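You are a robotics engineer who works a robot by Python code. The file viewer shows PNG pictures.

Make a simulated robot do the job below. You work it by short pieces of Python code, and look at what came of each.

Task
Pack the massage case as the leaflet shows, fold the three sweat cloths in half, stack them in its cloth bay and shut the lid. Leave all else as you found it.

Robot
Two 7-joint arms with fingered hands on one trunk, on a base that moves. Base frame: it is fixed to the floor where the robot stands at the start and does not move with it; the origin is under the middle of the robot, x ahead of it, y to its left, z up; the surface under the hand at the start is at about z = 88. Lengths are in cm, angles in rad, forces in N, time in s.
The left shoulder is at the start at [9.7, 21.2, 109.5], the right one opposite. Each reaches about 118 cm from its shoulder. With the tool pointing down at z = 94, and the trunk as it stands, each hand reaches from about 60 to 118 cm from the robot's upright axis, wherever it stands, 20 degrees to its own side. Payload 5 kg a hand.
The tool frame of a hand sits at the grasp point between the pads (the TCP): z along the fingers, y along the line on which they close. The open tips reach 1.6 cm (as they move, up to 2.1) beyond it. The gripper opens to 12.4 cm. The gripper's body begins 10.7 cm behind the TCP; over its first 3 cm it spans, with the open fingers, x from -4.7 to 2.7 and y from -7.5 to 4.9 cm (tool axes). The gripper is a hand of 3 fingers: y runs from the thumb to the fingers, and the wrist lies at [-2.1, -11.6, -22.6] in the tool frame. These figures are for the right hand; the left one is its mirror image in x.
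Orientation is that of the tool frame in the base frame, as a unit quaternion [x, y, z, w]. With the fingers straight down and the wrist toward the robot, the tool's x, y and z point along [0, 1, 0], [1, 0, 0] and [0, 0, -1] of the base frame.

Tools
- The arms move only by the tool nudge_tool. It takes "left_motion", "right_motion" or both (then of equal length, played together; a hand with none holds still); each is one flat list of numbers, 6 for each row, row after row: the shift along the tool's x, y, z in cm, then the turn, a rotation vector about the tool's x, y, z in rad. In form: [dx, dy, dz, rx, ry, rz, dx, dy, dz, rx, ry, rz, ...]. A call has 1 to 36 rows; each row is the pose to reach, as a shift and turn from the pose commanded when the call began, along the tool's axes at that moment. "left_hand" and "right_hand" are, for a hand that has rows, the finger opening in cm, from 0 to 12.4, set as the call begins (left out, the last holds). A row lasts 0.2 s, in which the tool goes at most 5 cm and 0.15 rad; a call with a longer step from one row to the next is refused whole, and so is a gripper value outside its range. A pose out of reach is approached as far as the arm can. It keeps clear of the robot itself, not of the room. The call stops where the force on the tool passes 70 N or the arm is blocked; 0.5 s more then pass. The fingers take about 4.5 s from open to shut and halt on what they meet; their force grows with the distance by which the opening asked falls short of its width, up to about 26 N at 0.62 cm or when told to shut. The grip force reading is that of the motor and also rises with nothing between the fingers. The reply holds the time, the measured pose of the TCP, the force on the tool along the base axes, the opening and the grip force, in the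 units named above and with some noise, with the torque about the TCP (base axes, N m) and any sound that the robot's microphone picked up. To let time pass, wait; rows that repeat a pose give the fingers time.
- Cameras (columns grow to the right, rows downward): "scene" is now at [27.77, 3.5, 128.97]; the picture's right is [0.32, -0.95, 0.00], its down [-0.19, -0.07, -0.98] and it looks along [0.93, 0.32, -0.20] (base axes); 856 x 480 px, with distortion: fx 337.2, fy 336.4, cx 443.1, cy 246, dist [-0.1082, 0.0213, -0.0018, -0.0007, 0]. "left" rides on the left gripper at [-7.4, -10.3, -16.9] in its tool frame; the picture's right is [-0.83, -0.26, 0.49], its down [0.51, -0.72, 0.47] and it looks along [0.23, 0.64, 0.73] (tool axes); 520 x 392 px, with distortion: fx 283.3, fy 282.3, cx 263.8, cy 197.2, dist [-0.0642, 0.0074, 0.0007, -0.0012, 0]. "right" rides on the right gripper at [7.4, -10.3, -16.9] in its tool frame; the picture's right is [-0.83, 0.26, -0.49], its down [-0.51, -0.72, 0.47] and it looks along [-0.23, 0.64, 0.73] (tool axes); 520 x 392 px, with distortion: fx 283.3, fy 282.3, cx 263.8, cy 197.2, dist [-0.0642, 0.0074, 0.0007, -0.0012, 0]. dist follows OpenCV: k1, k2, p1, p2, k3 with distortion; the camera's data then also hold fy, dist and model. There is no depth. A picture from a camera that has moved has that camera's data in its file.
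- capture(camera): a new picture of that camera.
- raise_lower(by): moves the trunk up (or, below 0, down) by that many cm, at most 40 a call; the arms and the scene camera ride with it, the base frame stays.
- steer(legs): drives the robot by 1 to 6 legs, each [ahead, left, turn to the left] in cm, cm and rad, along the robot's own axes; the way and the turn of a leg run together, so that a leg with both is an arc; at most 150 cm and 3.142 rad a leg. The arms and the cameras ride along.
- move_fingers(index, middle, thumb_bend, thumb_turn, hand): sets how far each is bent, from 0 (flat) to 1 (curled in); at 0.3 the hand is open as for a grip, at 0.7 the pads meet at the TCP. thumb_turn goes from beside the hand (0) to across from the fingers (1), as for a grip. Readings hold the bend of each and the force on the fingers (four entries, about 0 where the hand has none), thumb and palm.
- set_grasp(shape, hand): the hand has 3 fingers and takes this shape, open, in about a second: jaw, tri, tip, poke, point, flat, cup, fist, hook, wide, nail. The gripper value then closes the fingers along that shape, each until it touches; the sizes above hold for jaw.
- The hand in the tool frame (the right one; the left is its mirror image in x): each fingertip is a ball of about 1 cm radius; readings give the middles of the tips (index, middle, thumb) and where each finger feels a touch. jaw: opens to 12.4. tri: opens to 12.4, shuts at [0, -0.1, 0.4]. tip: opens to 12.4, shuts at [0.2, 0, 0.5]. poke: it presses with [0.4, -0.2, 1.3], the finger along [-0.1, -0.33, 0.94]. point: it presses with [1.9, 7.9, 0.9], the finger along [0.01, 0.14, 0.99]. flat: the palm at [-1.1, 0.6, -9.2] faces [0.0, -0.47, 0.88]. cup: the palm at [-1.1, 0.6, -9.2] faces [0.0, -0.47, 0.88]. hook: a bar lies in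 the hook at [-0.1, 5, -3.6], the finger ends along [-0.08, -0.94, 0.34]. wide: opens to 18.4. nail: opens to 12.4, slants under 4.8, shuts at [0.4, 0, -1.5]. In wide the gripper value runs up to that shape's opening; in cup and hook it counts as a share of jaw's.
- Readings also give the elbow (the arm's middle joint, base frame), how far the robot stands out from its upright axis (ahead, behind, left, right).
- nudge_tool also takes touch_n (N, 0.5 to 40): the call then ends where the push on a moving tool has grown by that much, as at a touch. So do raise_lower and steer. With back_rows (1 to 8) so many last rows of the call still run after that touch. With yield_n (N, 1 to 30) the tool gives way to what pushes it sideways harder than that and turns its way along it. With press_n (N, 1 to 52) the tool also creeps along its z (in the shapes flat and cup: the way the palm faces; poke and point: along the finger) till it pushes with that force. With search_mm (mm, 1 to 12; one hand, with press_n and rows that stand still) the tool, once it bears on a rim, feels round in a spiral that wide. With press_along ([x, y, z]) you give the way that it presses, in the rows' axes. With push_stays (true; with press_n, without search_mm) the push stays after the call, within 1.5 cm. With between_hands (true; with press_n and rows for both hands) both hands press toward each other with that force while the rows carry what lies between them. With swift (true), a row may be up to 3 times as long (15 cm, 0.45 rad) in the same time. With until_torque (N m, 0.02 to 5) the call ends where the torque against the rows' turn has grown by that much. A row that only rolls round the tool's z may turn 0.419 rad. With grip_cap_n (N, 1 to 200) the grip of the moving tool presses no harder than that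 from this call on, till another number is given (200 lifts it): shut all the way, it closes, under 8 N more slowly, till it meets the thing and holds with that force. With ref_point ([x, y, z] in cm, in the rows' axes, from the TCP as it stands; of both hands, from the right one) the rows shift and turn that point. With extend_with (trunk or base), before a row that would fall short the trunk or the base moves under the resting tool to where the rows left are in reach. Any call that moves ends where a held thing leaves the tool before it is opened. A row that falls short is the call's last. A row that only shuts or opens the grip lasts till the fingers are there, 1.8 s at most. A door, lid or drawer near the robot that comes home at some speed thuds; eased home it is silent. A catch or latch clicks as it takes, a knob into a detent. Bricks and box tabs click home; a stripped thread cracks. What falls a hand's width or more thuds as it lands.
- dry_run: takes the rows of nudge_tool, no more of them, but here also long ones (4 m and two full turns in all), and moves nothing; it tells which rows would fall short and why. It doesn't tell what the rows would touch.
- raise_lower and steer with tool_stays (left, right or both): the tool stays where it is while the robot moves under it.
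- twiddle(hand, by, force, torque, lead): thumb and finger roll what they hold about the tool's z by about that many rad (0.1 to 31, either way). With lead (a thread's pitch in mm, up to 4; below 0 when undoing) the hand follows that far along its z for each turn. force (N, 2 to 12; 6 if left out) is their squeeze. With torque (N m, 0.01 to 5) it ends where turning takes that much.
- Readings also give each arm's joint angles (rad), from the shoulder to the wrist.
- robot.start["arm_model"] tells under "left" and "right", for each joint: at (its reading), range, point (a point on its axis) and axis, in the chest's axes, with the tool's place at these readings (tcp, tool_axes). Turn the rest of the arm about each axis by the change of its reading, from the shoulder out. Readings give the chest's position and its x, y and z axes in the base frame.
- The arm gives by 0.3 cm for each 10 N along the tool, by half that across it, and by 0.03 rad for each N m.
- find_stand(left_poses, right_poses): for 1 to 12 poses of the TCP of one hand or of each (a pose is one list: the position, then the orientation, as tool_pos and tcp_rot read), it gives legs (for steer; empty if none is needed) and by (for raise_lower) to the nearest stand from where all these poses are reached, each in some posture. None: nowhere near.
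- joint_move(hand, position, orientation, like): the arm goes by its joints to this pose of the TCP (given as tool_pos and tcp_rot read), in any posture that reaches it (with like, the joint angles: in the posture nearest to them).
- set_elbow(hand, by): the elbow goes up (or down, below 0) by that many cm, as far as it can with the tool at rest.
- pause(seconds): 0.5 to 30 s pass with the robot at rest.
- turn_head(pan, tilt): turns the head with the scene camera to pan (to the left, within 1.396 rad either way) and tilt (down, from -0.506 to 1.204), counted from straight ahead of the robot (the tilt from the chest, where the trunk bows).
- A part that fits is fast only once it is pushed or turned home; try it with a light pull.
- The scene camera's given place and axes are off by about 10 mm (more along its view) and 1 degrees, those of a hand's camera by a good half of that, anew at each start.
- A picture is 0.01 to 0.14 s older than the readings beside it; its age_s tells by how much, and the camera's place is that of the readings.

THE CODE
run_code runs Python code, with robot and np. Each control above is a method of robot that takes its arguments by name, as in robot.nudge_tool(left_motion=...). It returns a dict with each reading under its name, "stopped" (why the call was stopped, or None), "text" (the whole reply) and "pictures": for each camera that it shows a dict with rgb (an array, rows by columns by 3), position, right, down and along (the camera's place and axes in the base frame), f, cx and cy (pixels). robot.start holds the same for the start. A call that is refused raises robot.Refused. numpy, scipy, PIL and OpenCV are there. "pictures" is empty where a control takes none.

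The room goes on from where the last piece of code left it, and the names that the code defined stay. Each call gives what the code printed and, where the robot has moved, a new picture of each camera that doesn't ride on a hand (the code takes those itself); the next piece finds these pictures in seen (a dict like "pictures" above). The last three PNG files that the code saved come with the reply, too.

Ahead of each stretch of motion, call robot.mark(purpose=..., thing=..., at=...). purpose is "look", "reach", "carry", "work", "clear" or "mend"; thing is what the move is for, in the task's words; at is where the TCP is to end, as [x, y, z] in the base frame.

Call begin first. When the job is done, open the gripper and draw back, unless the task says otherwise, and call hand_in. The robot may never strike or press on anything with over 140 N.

Request:
begin()

```text
The code runs in /workdir/runs/start0.
clock: 0.0
left_tool_pos: [55.02, 37.67, 123.51]
left_tcp_rot: [0.705, 0.709, -0.004, 0.002]
left_contact_force: [0.0, 0.0, 0.0]
left_ft_torque: [0.0, 0.0, 0.0]
left_finger_gap: 12.37
left_grasp_force: 0.0
left_shape: jaw
left_bend: [0.3, 0.3, 0.3, 0.97]
left_finger forces: [0.0, 0.1, 0.1, 0.1, 0.0, 0.1]
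left_fingertips: [[-0.92, 7.16, 0.38], [1.55, 7.2, 0.52], [0.06, -7.16, 0.19]]
left_joint angles: [2.66, 1.318, -1.162, 2.072, 1.648, -1.798, 0.763]
left_elbow: [22.61, 66.7, 117.6]
right_tool_pos: [75.55, -15.1, 121.23]
right_tcp_rot: [0.709, 0.705, -0.001, -0.004]
right_contact_force: [0.0, 0.0, 0.0]
right_ft_torque: [0.0, 0.0, 0.0]
right_finger_gap: 12.37
right_grasp_force: 0.0
right_shape: jaw
right_bend: [0.3, 0.3, 0.3, 0.97]
right_finger forces: [0.1, 0.1, 0.0, 0.0, 0.0, 0.0]
right_fingertips: [[0.9, 7.12, 0.36], [-1.57, 7.18, 0.55], [0.05, -7.23, 0.21]]
right_joint angles: [2.52, 0.744, -1.246, 1.752, 1.363, -1.716, 0.962]
right_elbow: [44.92, -51.01, 122.6]
trunk travel left (down, up): [-28.4, 28.0]
robot x, y, heading: [0.03, 0.4, -0.0]
stands out: [85.0, 30.0, 75.0, 60.0]
chest position: [8.11, -0.01, 110.66]
chest axes: [[0.8117, 0.0, -0.584], [0.0, 1.0, 0.0], [0.584, 0.0, 0.8117]]
head pan, tilt: [0.33, 0.202]
at 0 s; pictures: scene
```

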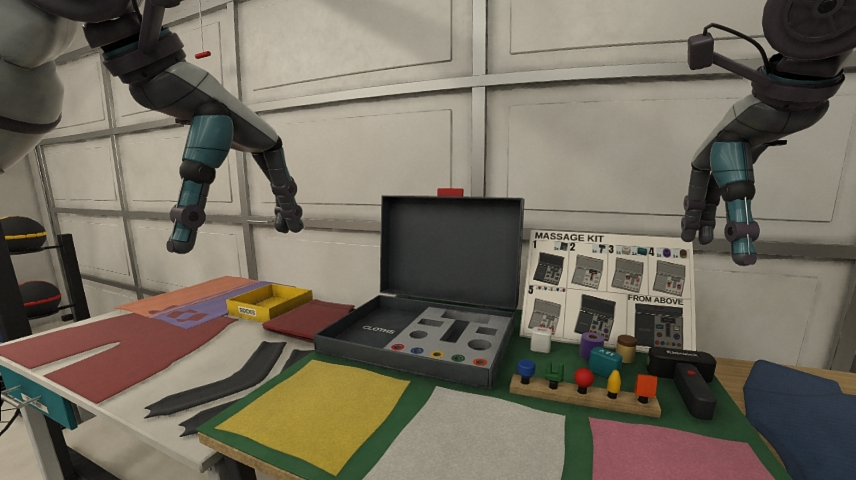

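```python
import os, cv2
from PIL import Image
print(robot.start.keys())
print(robot.start['text'])
print(robot.start['arm_model'])
P={}
for c in ['scene','left','right']:
    r=robot.capture(camera=c)
    P[c]=r['pictures'][c]
    print(c,{k:v for k,v in P[c].items() if k!='rgb'})
    Image.fromarray(P[c]['rgb']).resize((P[c]['rgb'].shape[1]*2,P[c]['rgb'].shape[0]*2),Image.LANCZOS).save(f'{c}.png')
print(os.listdir('.'))
```

```text
dict_keys(['stopped', 'text', 'clock', 'left_tool_pos', 'left_tcp_rot', 'left_contact_force', 'left_ft_torque', 'left_finger_gap', 'left_grasp_force', 'left_shape', 'left_bend', 'left_finger forces', 'left_fingertips', 'left_joint angles', 'left_elbow', 'right_tool_pos', 'right_tcp_rot', 'right_contact_force', 'right_ft_torque', 'right_finger_gap', 'right_grasp_force', 'right_shape', 'right_bend', 'right_finger forces', 'right_fingertips', 'right_joint angles', 'right_elbow', 'trunk travel left (down, up)', 'robot x, y, heading', 'stands out', 'chest position', 'chest axes', 'head pan, tilt', 'pictures', 'arm_model'])
clock: 0.0
left_tool_pos: [55.02, 37.67, 123.51]
left_tcp_rot: [0.705, 0.709, -0.004, 0.002]
left_contact_force: [0.0, 0.0, 0.0]
left_ft_torque: [0.0, 0.0, 0.0]
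left_finger_gap: 12.37
left_grasp_force: 0.0
left_shape: jaw
left_bend: [0.3, 0.3, 0.3, 0.97]
left_finger forces: [0.0, 0.1, 0.1, 0.1, 0.0, 0.1]
left_fingertips: [[-0.92, 7.16, 0.38], [1.55, 7.2, 0.52], [0.06, -7.16, 0.19]]
left_joint angles: [2.66, 1.318, -1.162, 2.072, 1.648, -1.798, 0.763]
left_elbow: [22.61, 66.7, 117.6]
right_tool_pos: [75.55, -15.1, 121.23]
right_tcp_rot: [0.709, 0.705, -0.001, -0.004]
right_contact_force: [0.0, 0.0, 0.0]
right_ft_torque: [0.0, 0.0, 0.0]
right_finger_gap: 12.37
right_grasp_force: 0.0
right_shape: jaw
right_bend: [0.3, 0.3, 0.3, 0.97]
right_finger forces: [0.1, 0.1, 0.0, 0.0, 0.0, 0.0]
right_fingertips: [[0.9, 7.12, 0.36], [-1.57, 7.18, 0.55], [0.05, -7.23, 0.21]]
right_joint angles: [2.52, 0.744, -1.246, 1.752, 1.363, -1.716, 0.962]
right_elbow: [44.92, -51.01, 122.6]
trunk travel left (down, up): [-28.4, 28.0]
robot x, y, heading: [0.03, 0.4, -0.0]
stands out: [85.0, 30.0, 75.0, 60.0]
chest position: [8.11, -0.01, 110.66]
chest axes: [[0.8117, 0.0, -0.584], [0.0, 1.0, 0.0], [0.584, 0.0, 0.8117]]
head pan, tilt: [0.33, 0.202]
{'left': {'at': [2.66041, 1.31825, -1.16187, 2.07171, 1.64794, -1.79699, 0.76288], 'range': [[-1.15192, 2.96706], [-0.40143, 2.56563], [-2.56563, 2.56563], [0.03491, 2.51327], [-2.86234, 2.86234], [-2.00713, 2.00713], [-3.00197, 3.00197]], 'point': [[2.0, 12.79, 0.0], [2.0, 21.17, 0.0], [3.66, 35.07, 3.18], [7.74, 66.67, 14.09], [8.15, 59.91, 27.0], [8.03, 39.91, 49.4], [13.28, 39.9, 47.76]], 'axis': [[0.0, -1.0, 0.0], [-0.8865, 0.0, 0.4628], [-0.1156, -0.9683, -0.2215], [0.9916, -0.0994, -0.0833], [0.0041, 0.6661, -0.7459], [-0.2056, -0.7294, -0.6525], [-0.9546, 0.0027, 0.2978]], 'slides': [False, False, False, False, False, False, False], 'tcp': [30.59, 37.67, 37.85], 'tool_axes': [[-0.0003, 1.0, -0.0099], [0.8124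, 0.006, 0.5831], [0.5832, -0.0079, -0.8123]]}, 'right': {'at': [2.51991, 0.74351, -1.24686, 1.75249, 1.36328, -1.71548, 0.96255], 'range': [[-1.15192, 2.96706], [-0.40143, 2.56563], [-2.56563, 2.56563], [0.03491, 2.51327], [-2.86234, 2.86234], [-2.00713, 2.00713], [-3.00197, 3.00197]], 'point': [[2.0, -12.8, 0.0], [2.0, -21.17, 0.0], [8.15, -30.89, 8.59], [22.92, -51.05, 31.17], [25.01, -41.56, 42.04], [26.08, -17.27, 59.67], [31.32, -17.27, 58.0]], 'axis': [[0.0, -1.0, 0.0], [0.813, 0.0, -0.5823], [0.4287, -0.6768, 0.5984], [-0.8961, -0.2343, 0.3769], [0.0355, 0.8087, 0.5871], [0.2482, -0.5762, 0.7787], [0.9528, 0.0003, -0.3035]], 'slides': [False, False, False, False, False, False, False], 'tcp': [48.57, -15.1, 47.98], 'tool_axes': [[0.0015, 1.0, 0.0057], [0.8158, -0.0045, 0.5783], [0.5783, 0.0038, -0.8158]]}}
scene {'position': array([ 27.77,   3.5 , 128.97]), 'right': array([ 0.3241, -0.946 ,  0.    ]), 'down': array([-0.1908, -0.0654, -0.9794]), 'along': array([ 0.9266,  0.3174, -0.2017]), 'f': 337.2, 'cx': 443.1, 'cy': 246.0, 'fy': 336.4, 'dist': array([-0.1082,  0.0213, -0.0018, -0.0007,  0.    ]), 'model': 'radial', 'age_s': 0.026}
left {'position': array([ 44.83,  30.29, 140.52]), 'right': array([-0.2583, -0.835 , -0.4858]), 'down': array([-0.725 ,  0.5   , -0.4739]), 'along': array([ 0.6385,  0.2298, -0.7345]), 'f': 283.3, 'cx': 263.8, 'cy': 197.2, 'fy': 282.3, 'dist': array([-0.0642,  0.0074,  0.0007, -0.0012,  0.    ]), 'model': 'radial', 'age_s': 0.04}
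right {'position': array([ 65.4 ,  -7.73, 138.3 ]), 'right': array([ 0.2608, -0.8336,  0.4868]), 'down': array([-0.7278, -0.5011, -0.4682]), 'along': array([ 0.6343, -0.2321, -0.7375]), 'f': 283.3, 'cx': 263.8, 'cy': 197.2, 'fy': 282.3, 'dist': array([-0.0642,  0.0074,  0.0007, -0.0012,  0.    ]), 'model': 'radial', 'age_s': 0.037}
['now.json', '.link', '.new', '.mark', 'scene.png', '.shown', 'printed.txt', 'left.png', 'pics', 'right.png']
at 0 s; pictures: scene.png, left.png, right.png
```

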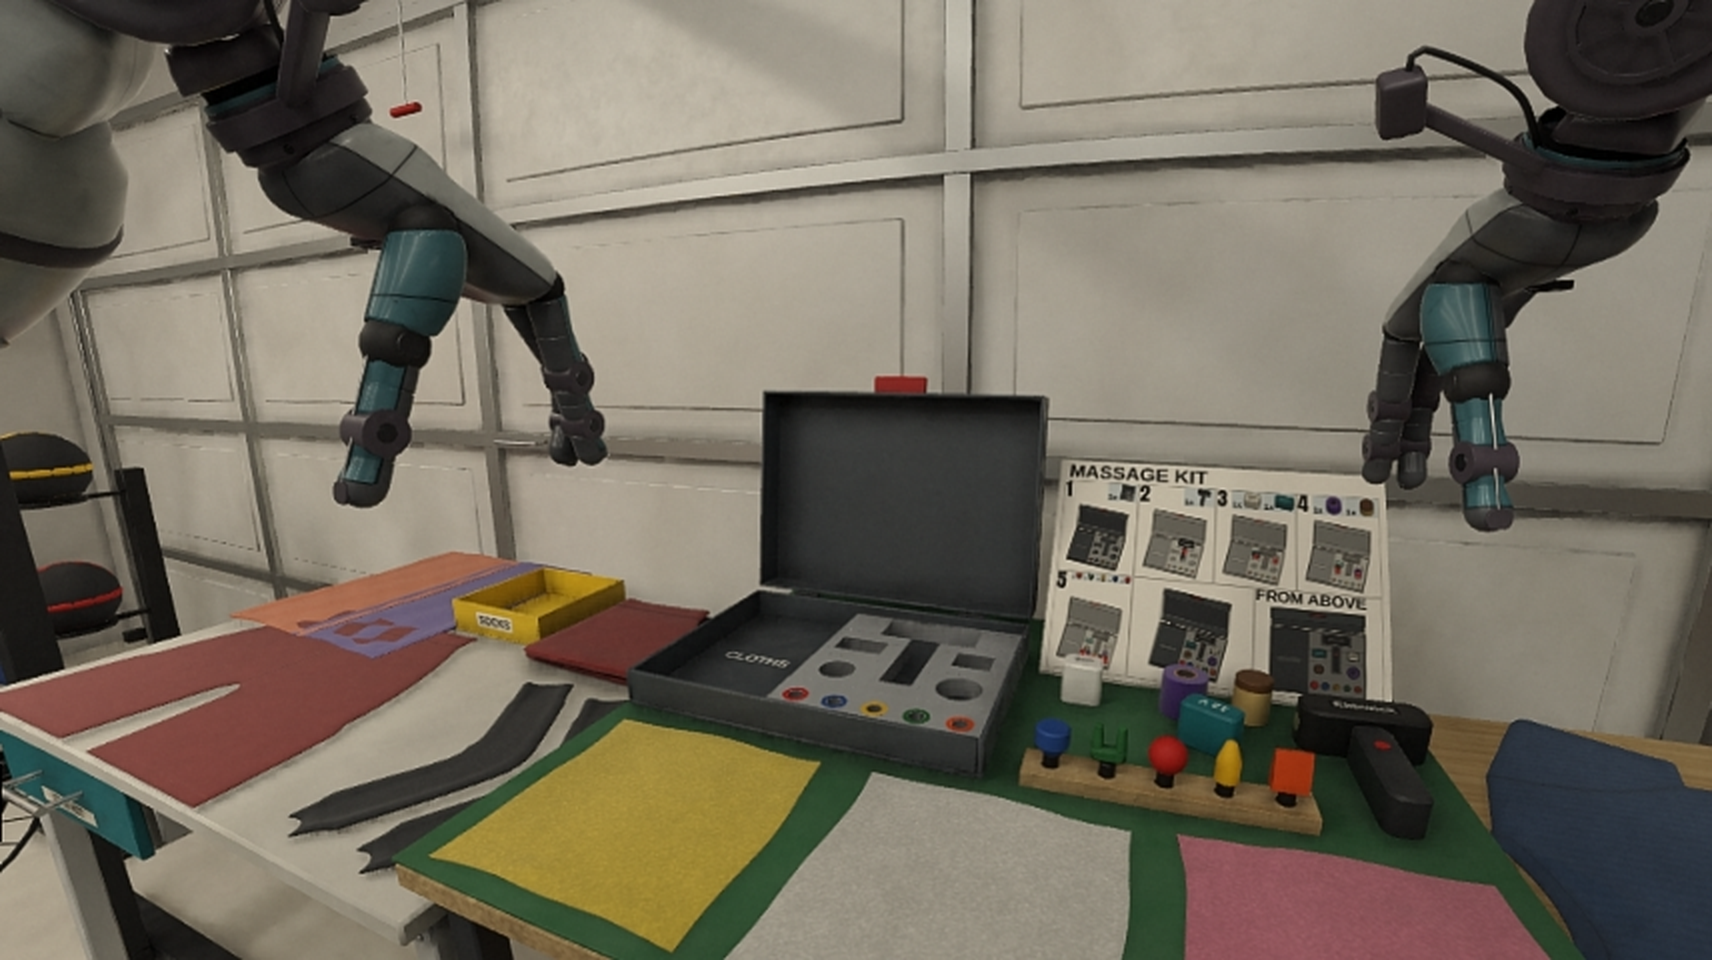

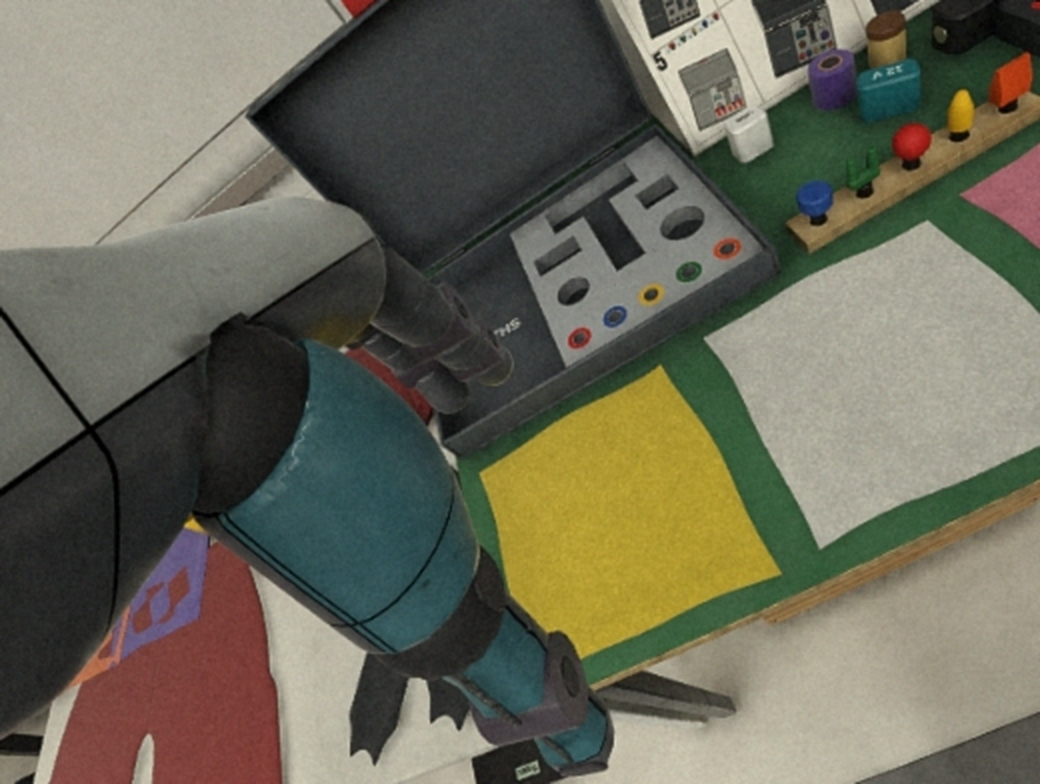

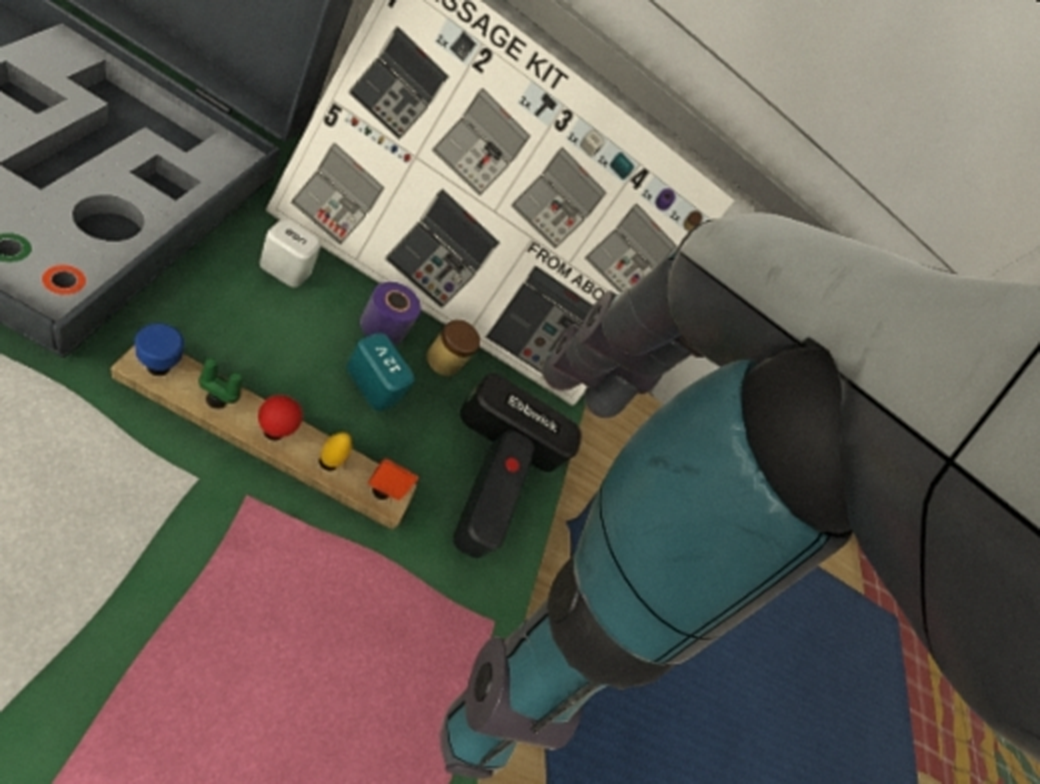

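```python
def crop(p,x0,y0,x1,y1,s=6,name='crop.png',grid=None):
    im=Image.fromarray(p['rgb'][y0:y1,x0:x1]).resize(((x1-x0)*s,(y1-y0)*s),Image.BICUBIC)
    if grid:
        from PIL import ImageDraw
        d=ImageDraw.Draw(im)
        for x in range((x0//grid+1)*grid,x1,grid):
            X=(x-x0+0.5)*s; d.line([X,0,X,8],fill=(255,255,0)); d.text((X+2,8),str(x),fill=(255,255,0))
            for y in range((y0//grid+1)*grid,y1,grid):
                Y=(y-y0+0.5)*s; d.line([X-2,Y,X+2,Y],fill=(0,255,255)); d.line([X,Y-2,X,Y+2],fill=(0,255,255))
        for y in range((y0//grid+1)*grid,y1,grid):
            Y=(y-y0+0.5)*s; d.line([0,Y,8,Y],fill=(255,255,0)); d.text((10,Y-5),str(y),fill=(255,255,0))
    im.save(name)
def avgcap(c,n=6):
    ps=[robot.capture(camera=c)['pictures'][c] for _ in range(n)]
    p=dict(ps[-1]); p['rgb']=np.clip(np.mean([q['rgb'].astype(float) for q in ps],0)+0.5,0,255).astype(np.uint8)
    for k in ['position','right','down','along']:
        p[k]=np.mean([q[k] for q in ps],0)
    return p
S0=avgcap('scene'); L0=avgcap('left'); R0=avgcap('right')
crop(S0,510,220,710,370,8,'a.png')
crop(R0,125,0,385,215,6,'b.png')
crop(S0,300,280,740,430,4,'c.png')
```

```text
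at 0 s; pictures: a.png, b.png, c.png
```

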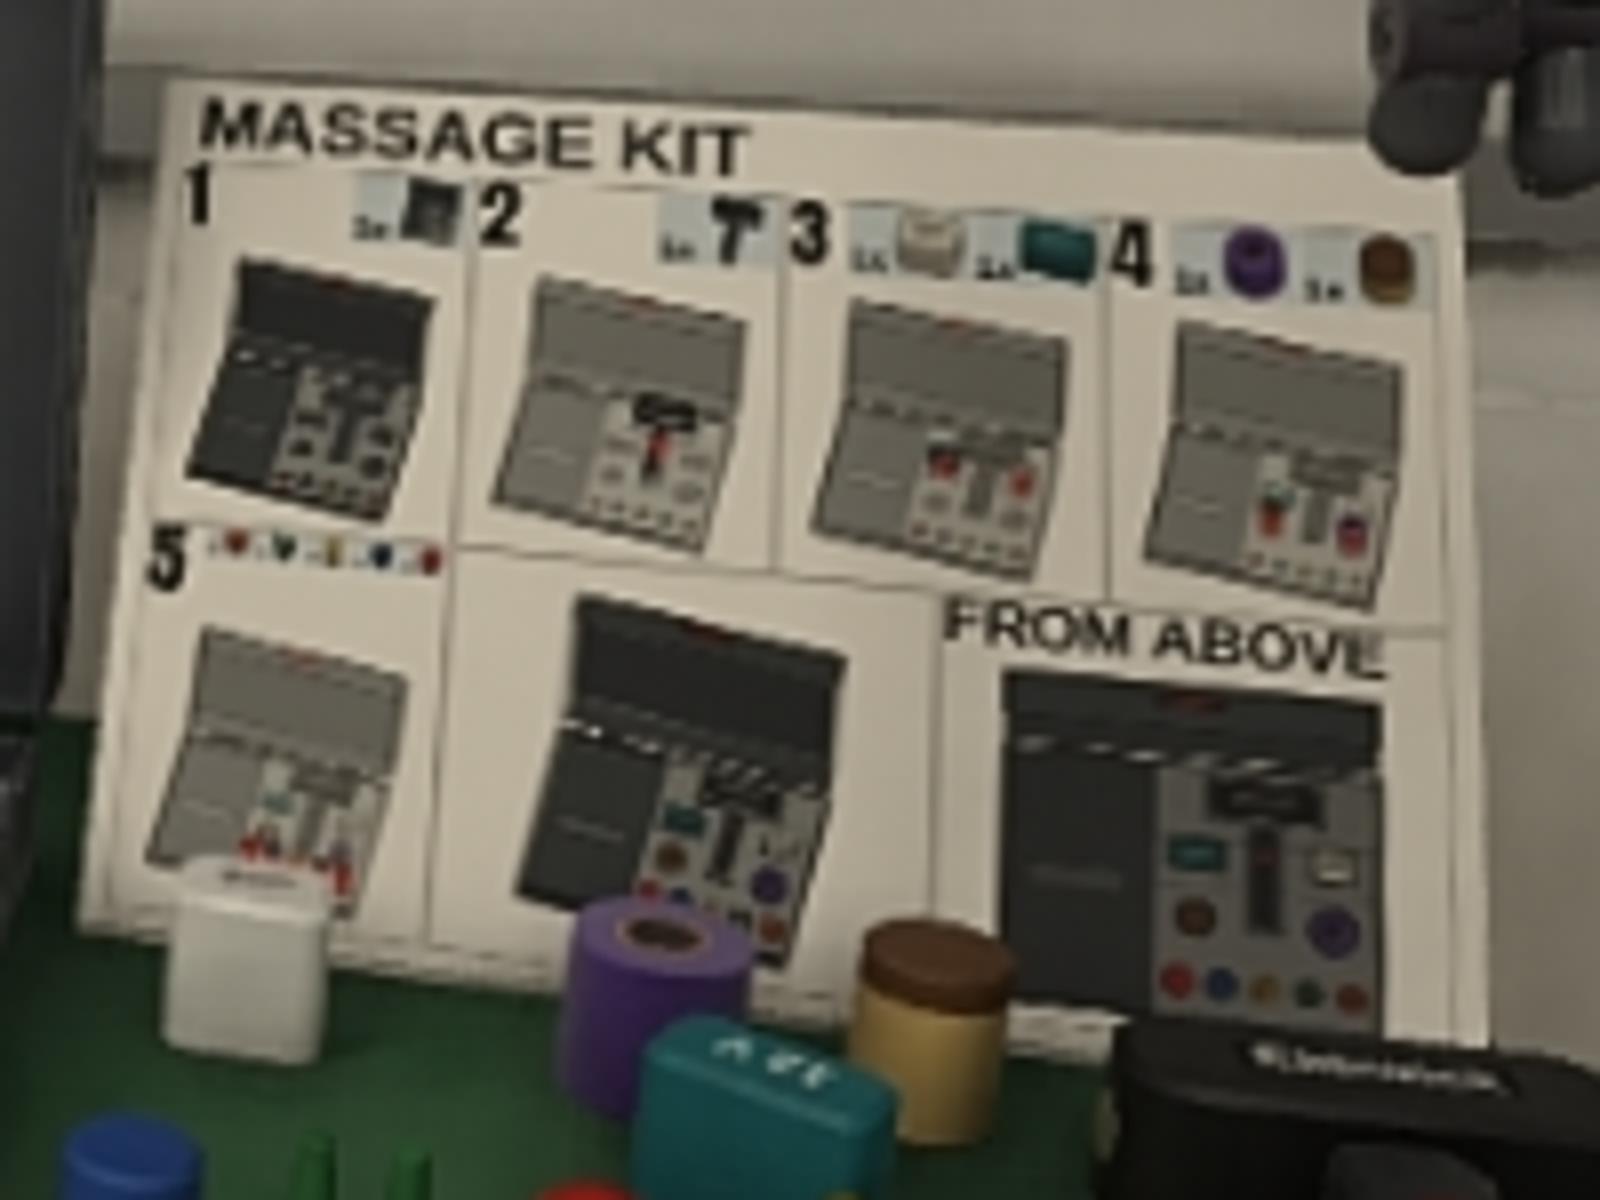

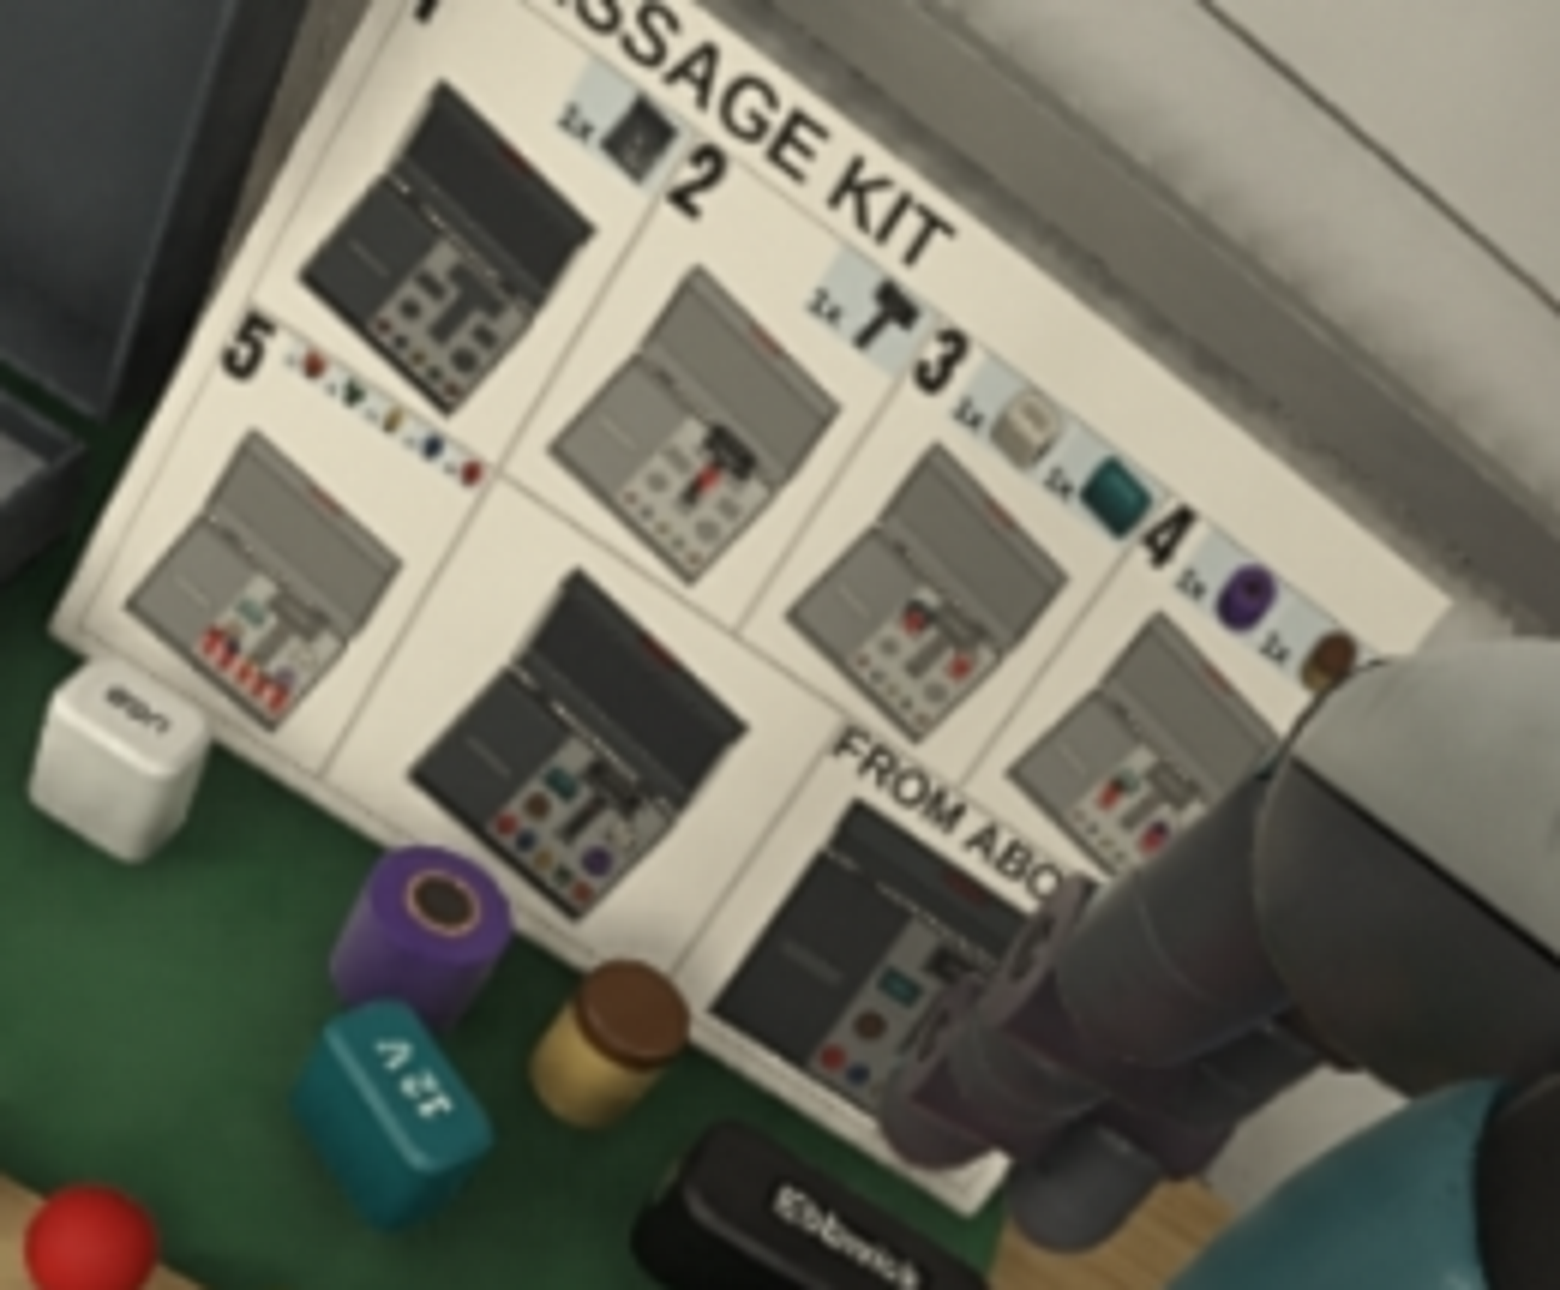

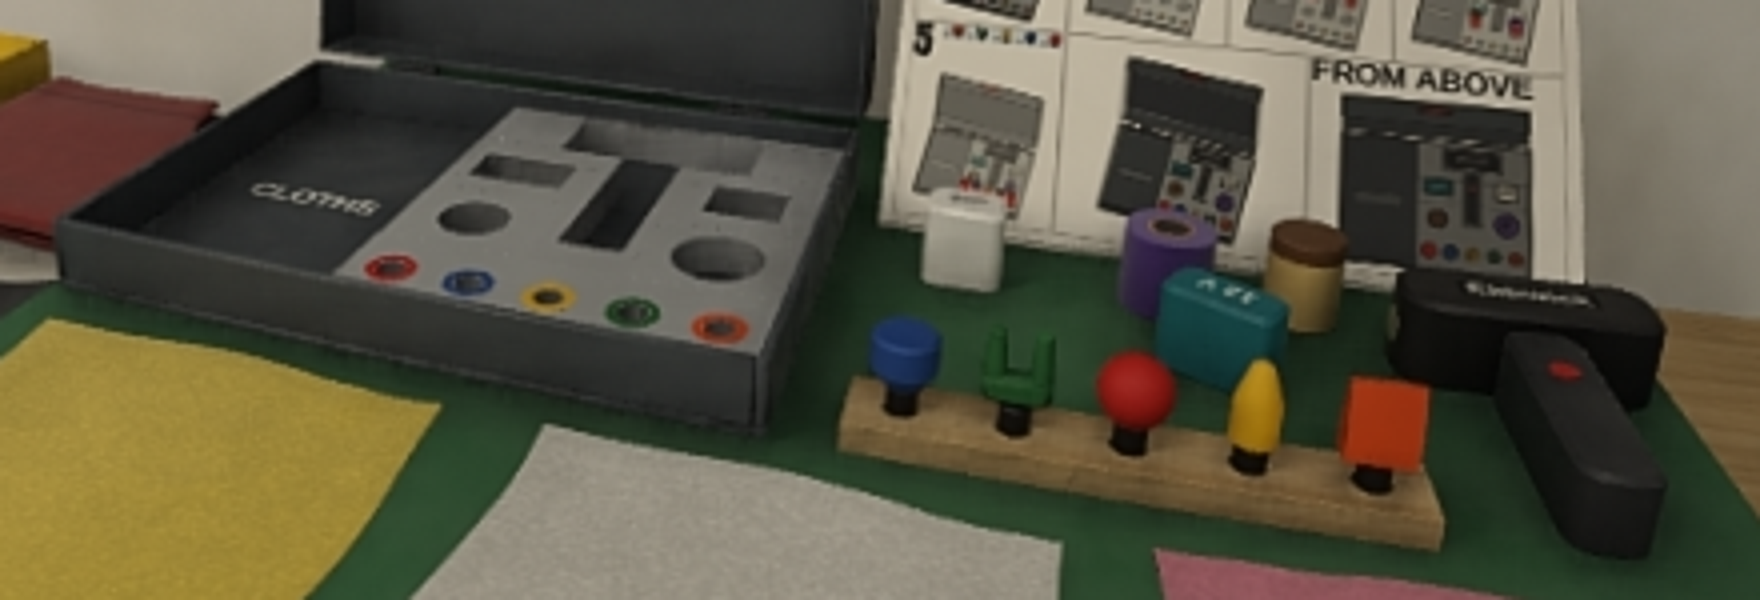

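```python
from scipy.spatial.transform import Rotation as Rot
from scipy.optimize import least_squares
np.set_printoptions(precision=2,suppress=True,linewidth=160)
def Kmat(p): return np.array([[p['f'],0,p['cx']],[0,p['fy'],p['cy']],[0,0,1.]])
def Rc(p):
    M=np.array([p['right'],p['down'],p['along']],float).T
    u,_,vt=np.linalg.svd(M); return u@vt
def ray(p,uv):
    n=cv2.undistortPointsIter(np.array([[uv]],float),Kmat(p),np.array(p['dist'],float),None,None,(3,50,1e-9))[0,0]
    d=Rc(p)@np.array([n[0],n[1],1.]); return d/np.linalg.norm(d)
def proj(p,X):
    X=np.atleast_2d(np.array(X,float)); c=(X-p['position'])@Rc(p)
    x=c[:,0]/c[:,2]; y=c[:,1]/c[:,2]; k1,k2,p1,p2,k3=p['dist']; r2=x*x+y*y
    f=1+k1*r2+k2*r2*r2+k3*r2**3
    xd=x*f+2*p1*x*y+p2*(r2+2*x*x); yd=y*f+p1*(r2+2*y*y)+2*p2*x*y
    o=np.c_[p['f']*xd+p['cx'],p['fy']*yd+p['cy']]
    return o[0] if len(o)==1 else o
def onz(p,uv,z):
    d=ray(p,uv); return p['position']+d*(z-p['position'][2])/d[2]
def tri(obs):
    A=np.zeros((3,3));b=np.zeros(3)
    for p,uv in obs:
        d=ray(p,uv);M=np.eye(3)-np.outer(d,d);A+=M;b+=M@p['position']
    X=np.linalg.solve(A,b)
    return X,[np.round(proj(p,X)-uv,1) for p,uv in obs]
def ortho(p,z,x0,x1,y0,y1,s=20,name=None,grid=5):
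    # top view: up = +x, left = +y
    xs=np.arange(x1,x0,-1/s); ys=np.arange(y1,y0,-1/s)
    XX,YY=np.meshgrid(xs,ys,indexing='ij')
    pts=np.c_[XX.ravel(),YY.ravel(),np.full(XX.size,z)]
    uv=proj(p,pts).astype(np.float32)
    c=(pts-p['position'])@Rc(p); bad=(c[:,2]<=1)|((c[:,0]**2+c[:,1]**2)/c[:,2]**2>3.5); uv[bad]=-10
    im=cv2.remap(p['rgb'],uv[:,0].reshape(XX.shape),uv[:,1].reshape(XX.shape),cv2.INTER_CUBIC)
    raw=im.copy()
    if grid:
        for x in np.arange(np.ceil(x0/grid)*grid,x1,grid):
            r=int(round((x1-x)*s)); cv2.putText(im,f'{x:g}',(2,r+4),0,0.45,(255,255,0),1)
            for y in np.arange(np.ceil(y0/grid)*grid,y1,grid):
                cc=int(round((y1-y)*s)); cv2.drawMarker(im,(cc,r),(0,255,255),cv2.MARKER_CROSS,7,1)
        for y in np.arange(np.ceil(y0/grid)*grid,y1,grid):
            cc=int(round((y1-y)*s)); cv2.putText(im,f'{y:g}',(cc-8,12),0,0.45,(255,255,0),1)
    if name: Image.fromarray(im).save(name)
    return im if grid else raw
crop(S0,370,290,725,430,5,'a.png',10)
crop(L0,210,0,520,240,5,'b.png',10)
crop(R0,0,0,310,290,5,'c.png',10)
```

```text
at 0 s; pictures: a.png, b.png, c.png
```

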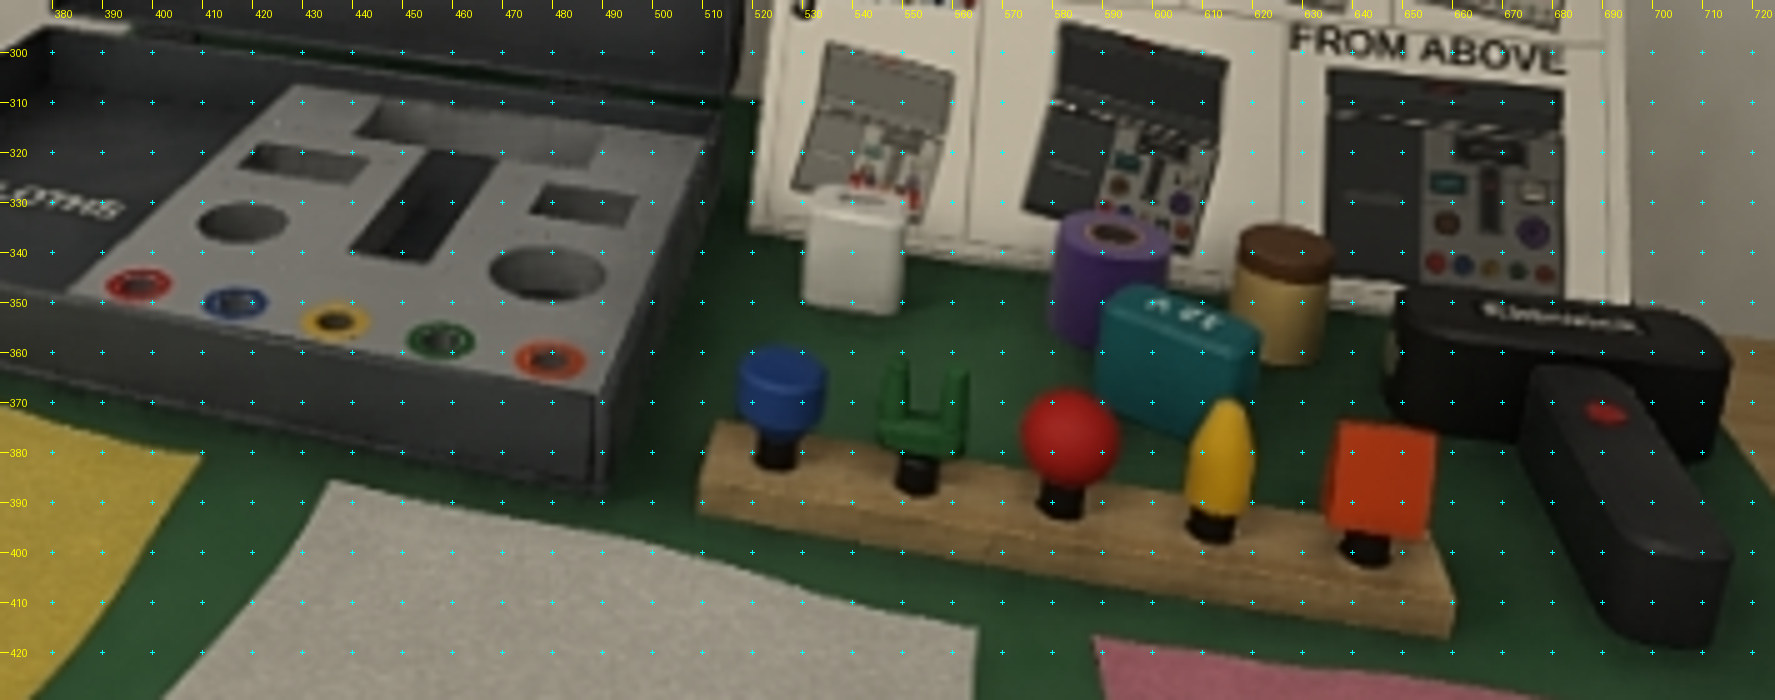

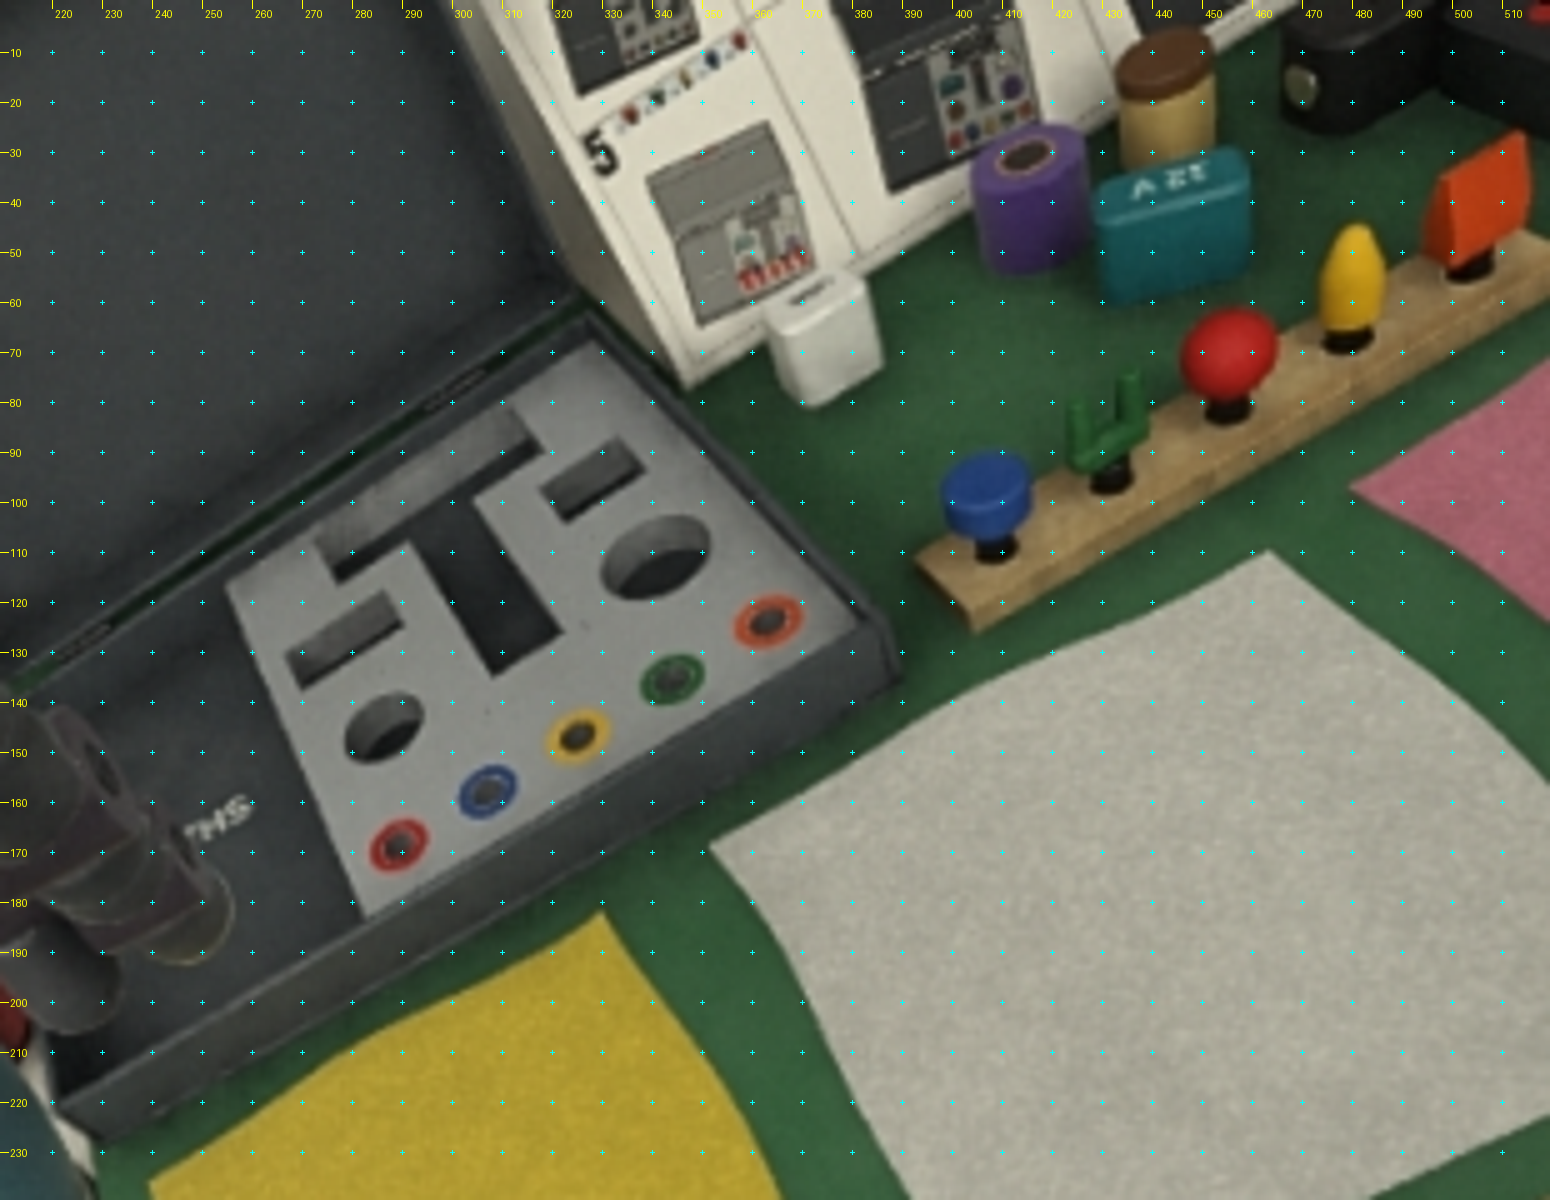

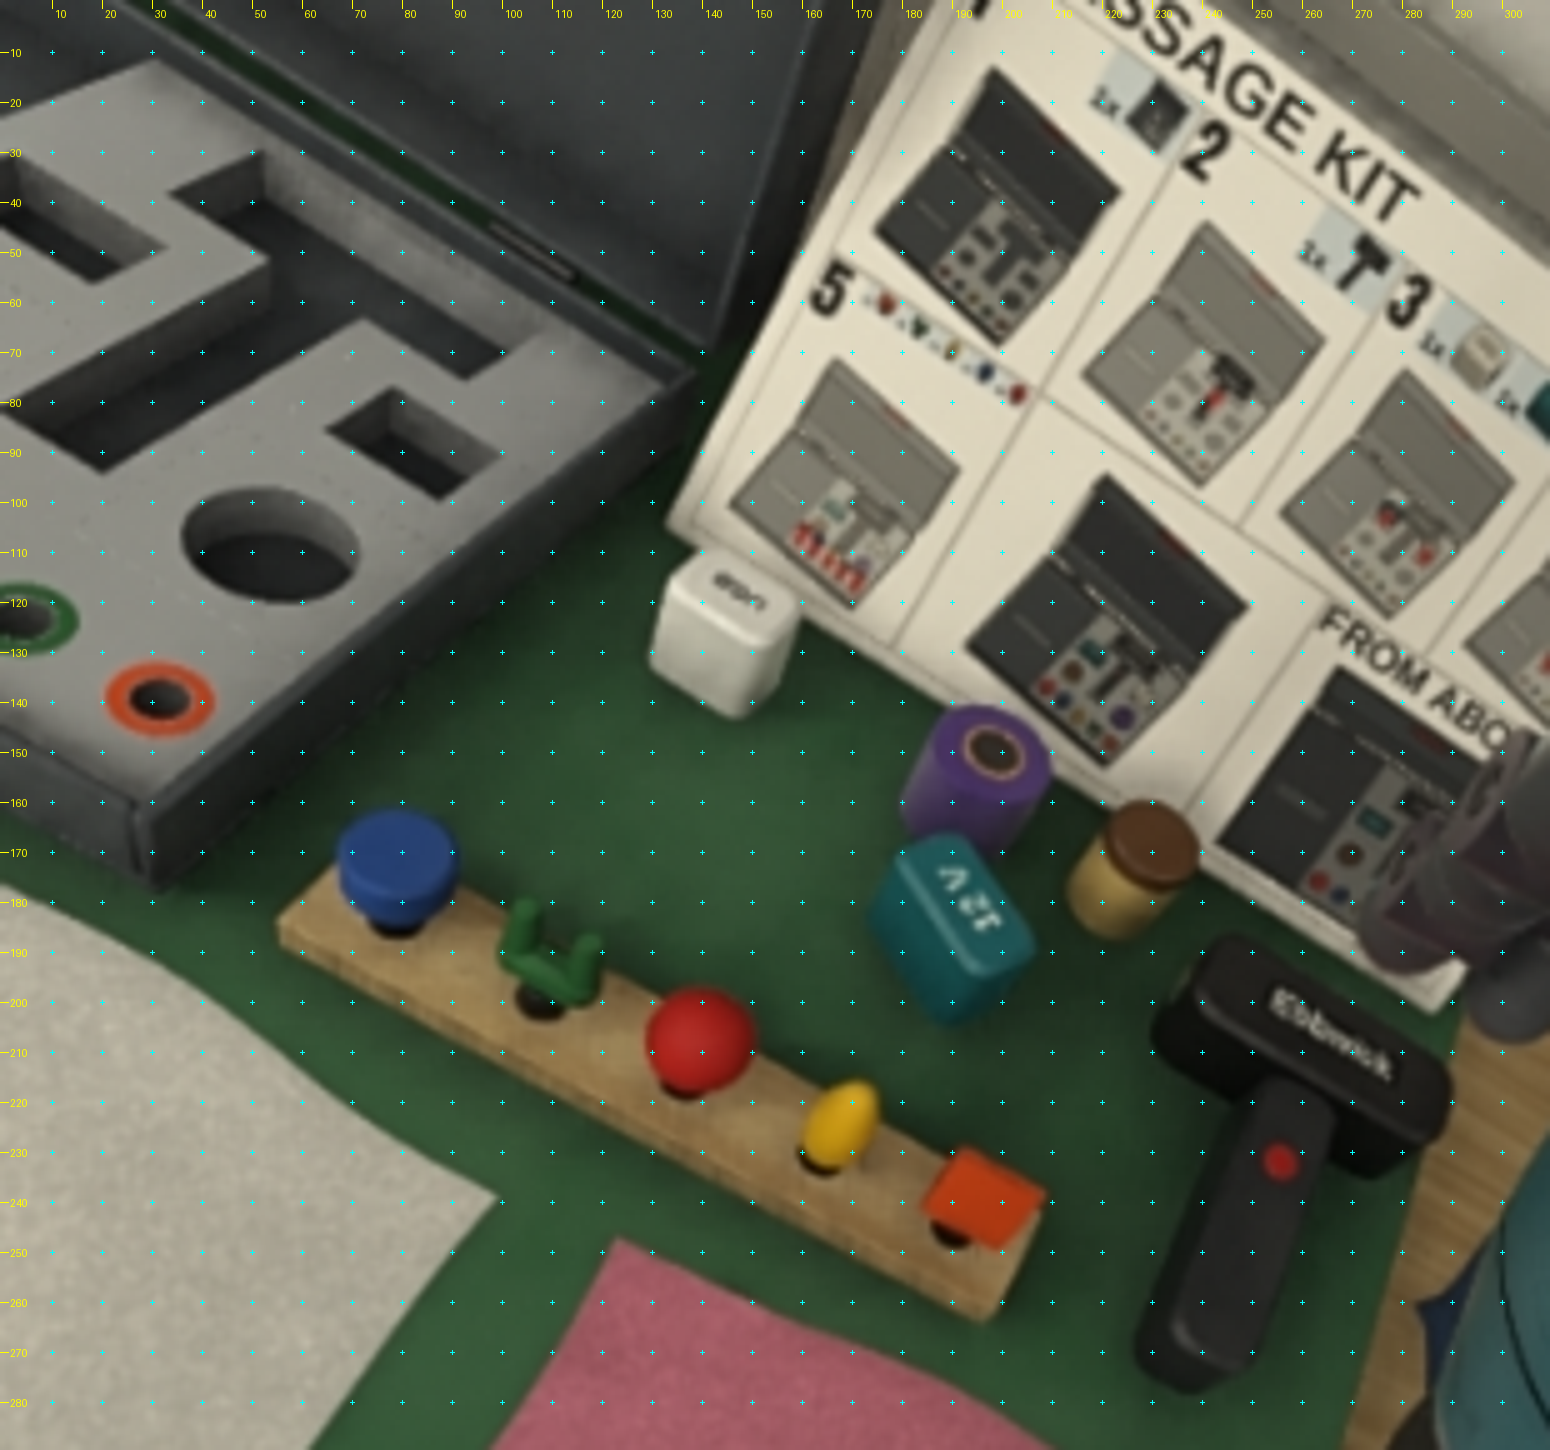

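```python
def cS(X,Y): return (370+X/5-.5,290+Y/5-.5)
def cL(X,Y): return (210+X/5-.5,Y/5-.5)
def cR(X,Y): return (X/5-.5,Y/5-.5)
F={'orange':[(550,360),(768,621),(160,699)],'green':[(440,340),(672,679),(24,619)],'yellow':[(335,321),(578,736),None],'blue':[(234,302),(487,792),None],'red':[(139,284),(398,845),None],
'ptape':[(547,273),(655,557),(271,544)],'pjar':[(242,222),(384,727),None],'ball':[(1071,437),(1229,353),(701,1040)],'tapetop':[(1114,234),(1025,156),(995,752)],
'button':[(1607,412),None,(1280,1162)],'greyFR':[(977,629),(1269,549),(499,1197)],'pinkFL':[(1092,635),(1349,486),(616,1237)],'greyFL':[(329,480),(708,846),None],'yelFR':[(201,456),(602,911),None],
'leafBL':[(750,231),(686,389),(666,524)],'gunNR':[(429,263),(564,632),(103,473)],'gunNL':[(347,250),(494,677),None],'chNL':[(529,213),(566,524),(325,430)],'chNR':[(622,227),(646,468),(440,500)],'chFL':[(547,183),(539,487),(393,386)],'foamFL':[(292,86),(225,584),(155,59)]}
OBS={k:[(i,f(*o)) for i,(f,o) in enumerate(zip([cS,cL,cR],v)) if o] for k,v in F.items()}
cams=[S0,L0,R0]
for k,o in OBS.items():
    X,e=tri([(cams[i],uv) for i,uv in o]); print(k,X,e)
def adj(p,d):
    q=dict(p); R=Rc(p); q['position']=p['position']+R@d[:3]; R2=R@Rot.from_rotvec(d[3:]).as_matrix()
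    q['right'],q['down'],q['along']=R2.T; return q
keys=list(OBS)
X0=np.array([tri([(cams[i],uv) for i,uv in OBS[k]])[0] for k in keys])
sig=np.array([[.6,.6,.9,.01,.01,.01],[.4,.4,.5,.007,.007,.007],[.4,.4,.5,.007,.007,.007]])
def res(x):
    D=x[:18].reshape(3,6); X=x[18:].reshape(-1,3); cc=[adj(c,d) for c,d in zip(cams,D)]
    r=[(D/sig).ravel()]
    for k,Xk in zip(keys,X):
        for i,uv in OBS[k]: r.append((proj(cc[i],Xk)-uv)/0.35)
    zz=[X[keys.index(k),2] for k in ['greyFR','pinkFL','greyFL','yelFR']]
    r.append((np.array(zz)-88.2)/0.3)
    zz=np.array([X[keys.index(k),2] for k in ['orange','green','yellow','blue','red','ptape','pjar','gunNR','gunNL','chNL','chNR','chFL','foamFL']])
    r.append((zz-zz.mean())/0.05)
    return np.concatenate(r)
s=least_squares(res,np.r_[np.zeros(18),X0.ravel()])
D=s.x[:18].reshape(3,6); XB=dict(zip(keys,s.x[18:].reshape(-1,3)))
print(np.round(D,4).tolist(),s.cost)
for k in keys: print(k,XB[k])
Sa,La,Ra=[adj(c,d) for c,d in zip(cams,D)]
ortho(La,88.2,45,125,-35,65,14,'a.png'); ortho(Ra,88.2,45,125,-45,55,14,'b.png'); ortho(Sa,88.2,45,125,-45,75,12,'c.png')
```

```text
orange [90.64 17.69 91.42] [array([-3.6, -3.2]), array([1.6, 1.1]), array([4.7, 2.6])]
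green [90.77 22.53 91.39] [array([-3.3, -3. ]), array([1.4, 0.8]), array([4.6, 2.7])]
yellow [93.03 27.45 89.48] [array([-0.,  0.]), array([ 0., -0.])]
blue [93.02 32.49 89.5 ] [array([-0.2,  0.1]), array([ 0. , -0.2])]
red [93.23 37.54 89.38] [array([-0.3,  0.2]), array([ 0. , -0.3])]
ptape [98.3  19.65 91.32] [array([-3.4, -2.8]), array([1.6, 0.9]), array([4.2, 2.5])]
pjar [101.13  35.52  89.32] [array([-0.1,  0.1]), array([ 0. , -0.2])]
ball [88.56 -2.93 92.81] [array([-4.5, -3.4]), array([1.9, 2. ]), array([4.4, 1.8])]
tapetop [106.64  -5.8   92.92] [array([-3.9, -2.4]), array([2., 2.]), array([3.6, 1.1])]
button [ 95.7  -23.89  92.26] [array([-5., -1.]), array([3.1, 3. ])]
greyFR [82.29  0.01 88.35] [array([-4.3, -3.8]), array([1.6, 2. ]), array([4.4, 2. ])]
pinkFL [82.76 -3.87 88.58] [array([-4.7, -4.1]), array([1.6, 2.2]), array([4.5, 2.1])]
greyFL [85.75 25.08 86.32] [array([ 0., -0.]), array([-0.,  0.])]
yelFR [85.41 30.74 86.47] [array([ 0.2, -0.1]), array([-0. ,  0.2])]
leafBL [112.25  11.83  88.03] [array([-3.7, -2.6]), array([1.5, 0.9]), array([3.5, 2.4])]
gunNR [97.25 25.15 91.41] [array([-3.6, -2.7]), array([1.5, 0.4]), array([4.5, 2.8])]
gunNL [99.79 29.31 89.42] [array([-0.2,  0.1]), array([ 0. , -0.2])]
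chNL [104.15  21.97  91.3 ] [array([-3.3, -2.5]), array([1.4, 0.6]), array([3.8, 2.6])]
chNR [104.2   17.2   91.29] [array([-3.2, -2.8]), array([1.7, 1.3]), array([3.8, 2. ])]
chFL [107.92  21.9   91.29] [array([-3.1, -2.5]), array([1.4, 0.7]), array([3.6, 2.5])]
foamFL [116.95  39.68  91.13] [array([-2.4, -2.5]), array([1. , 0.5]), array([3.4, 3.4])]
[[-0.5209, 0.0646, 0.3757, 0.0081, -0.0066, 0.0006], [0.1678, 0.1727, 0.117, 0.0001, -0.0041, 0.009], [0.2877, -0.0739, 0.0089, -0.0006, 0.0041, -0.0066]] 12.254262481203789
orange [90.74 18.04 91.34]
green [90.85 22.88 91.33]
yellow [90.92 27.74 91.33]
blue [90.96 32.61 91.33]
red [91.09 37.44 91.33]
ptape [98.35 19.99 91.32]
pjar [98.58 35.48 91.34]
ball [88.72 -2.62 92.67]
tapetop [106.63  -5.45  92.99]
button [ 96.19 -23.56  92.44]
greyFR [82.47  0.32 88.14]
pinkFL [82.97 -3.58 88.35]
greyFL [84.08 25.5  88.12]
yelFR [83.8  30.98 88.24]
leafBL [112.26  12.19  88.11]
gunNR [97.34 25.52 91.35]
gunNL [97.37 29.53 91.34]
chNL [104.19  22.31  91.33]
chNR [104.22  17.52  91.33]
chFL [107.95  22.24  91.33]
foamFL [116.86  39.96  91.32]
at 0 s; pictures: a.png, b.png, c.png
```

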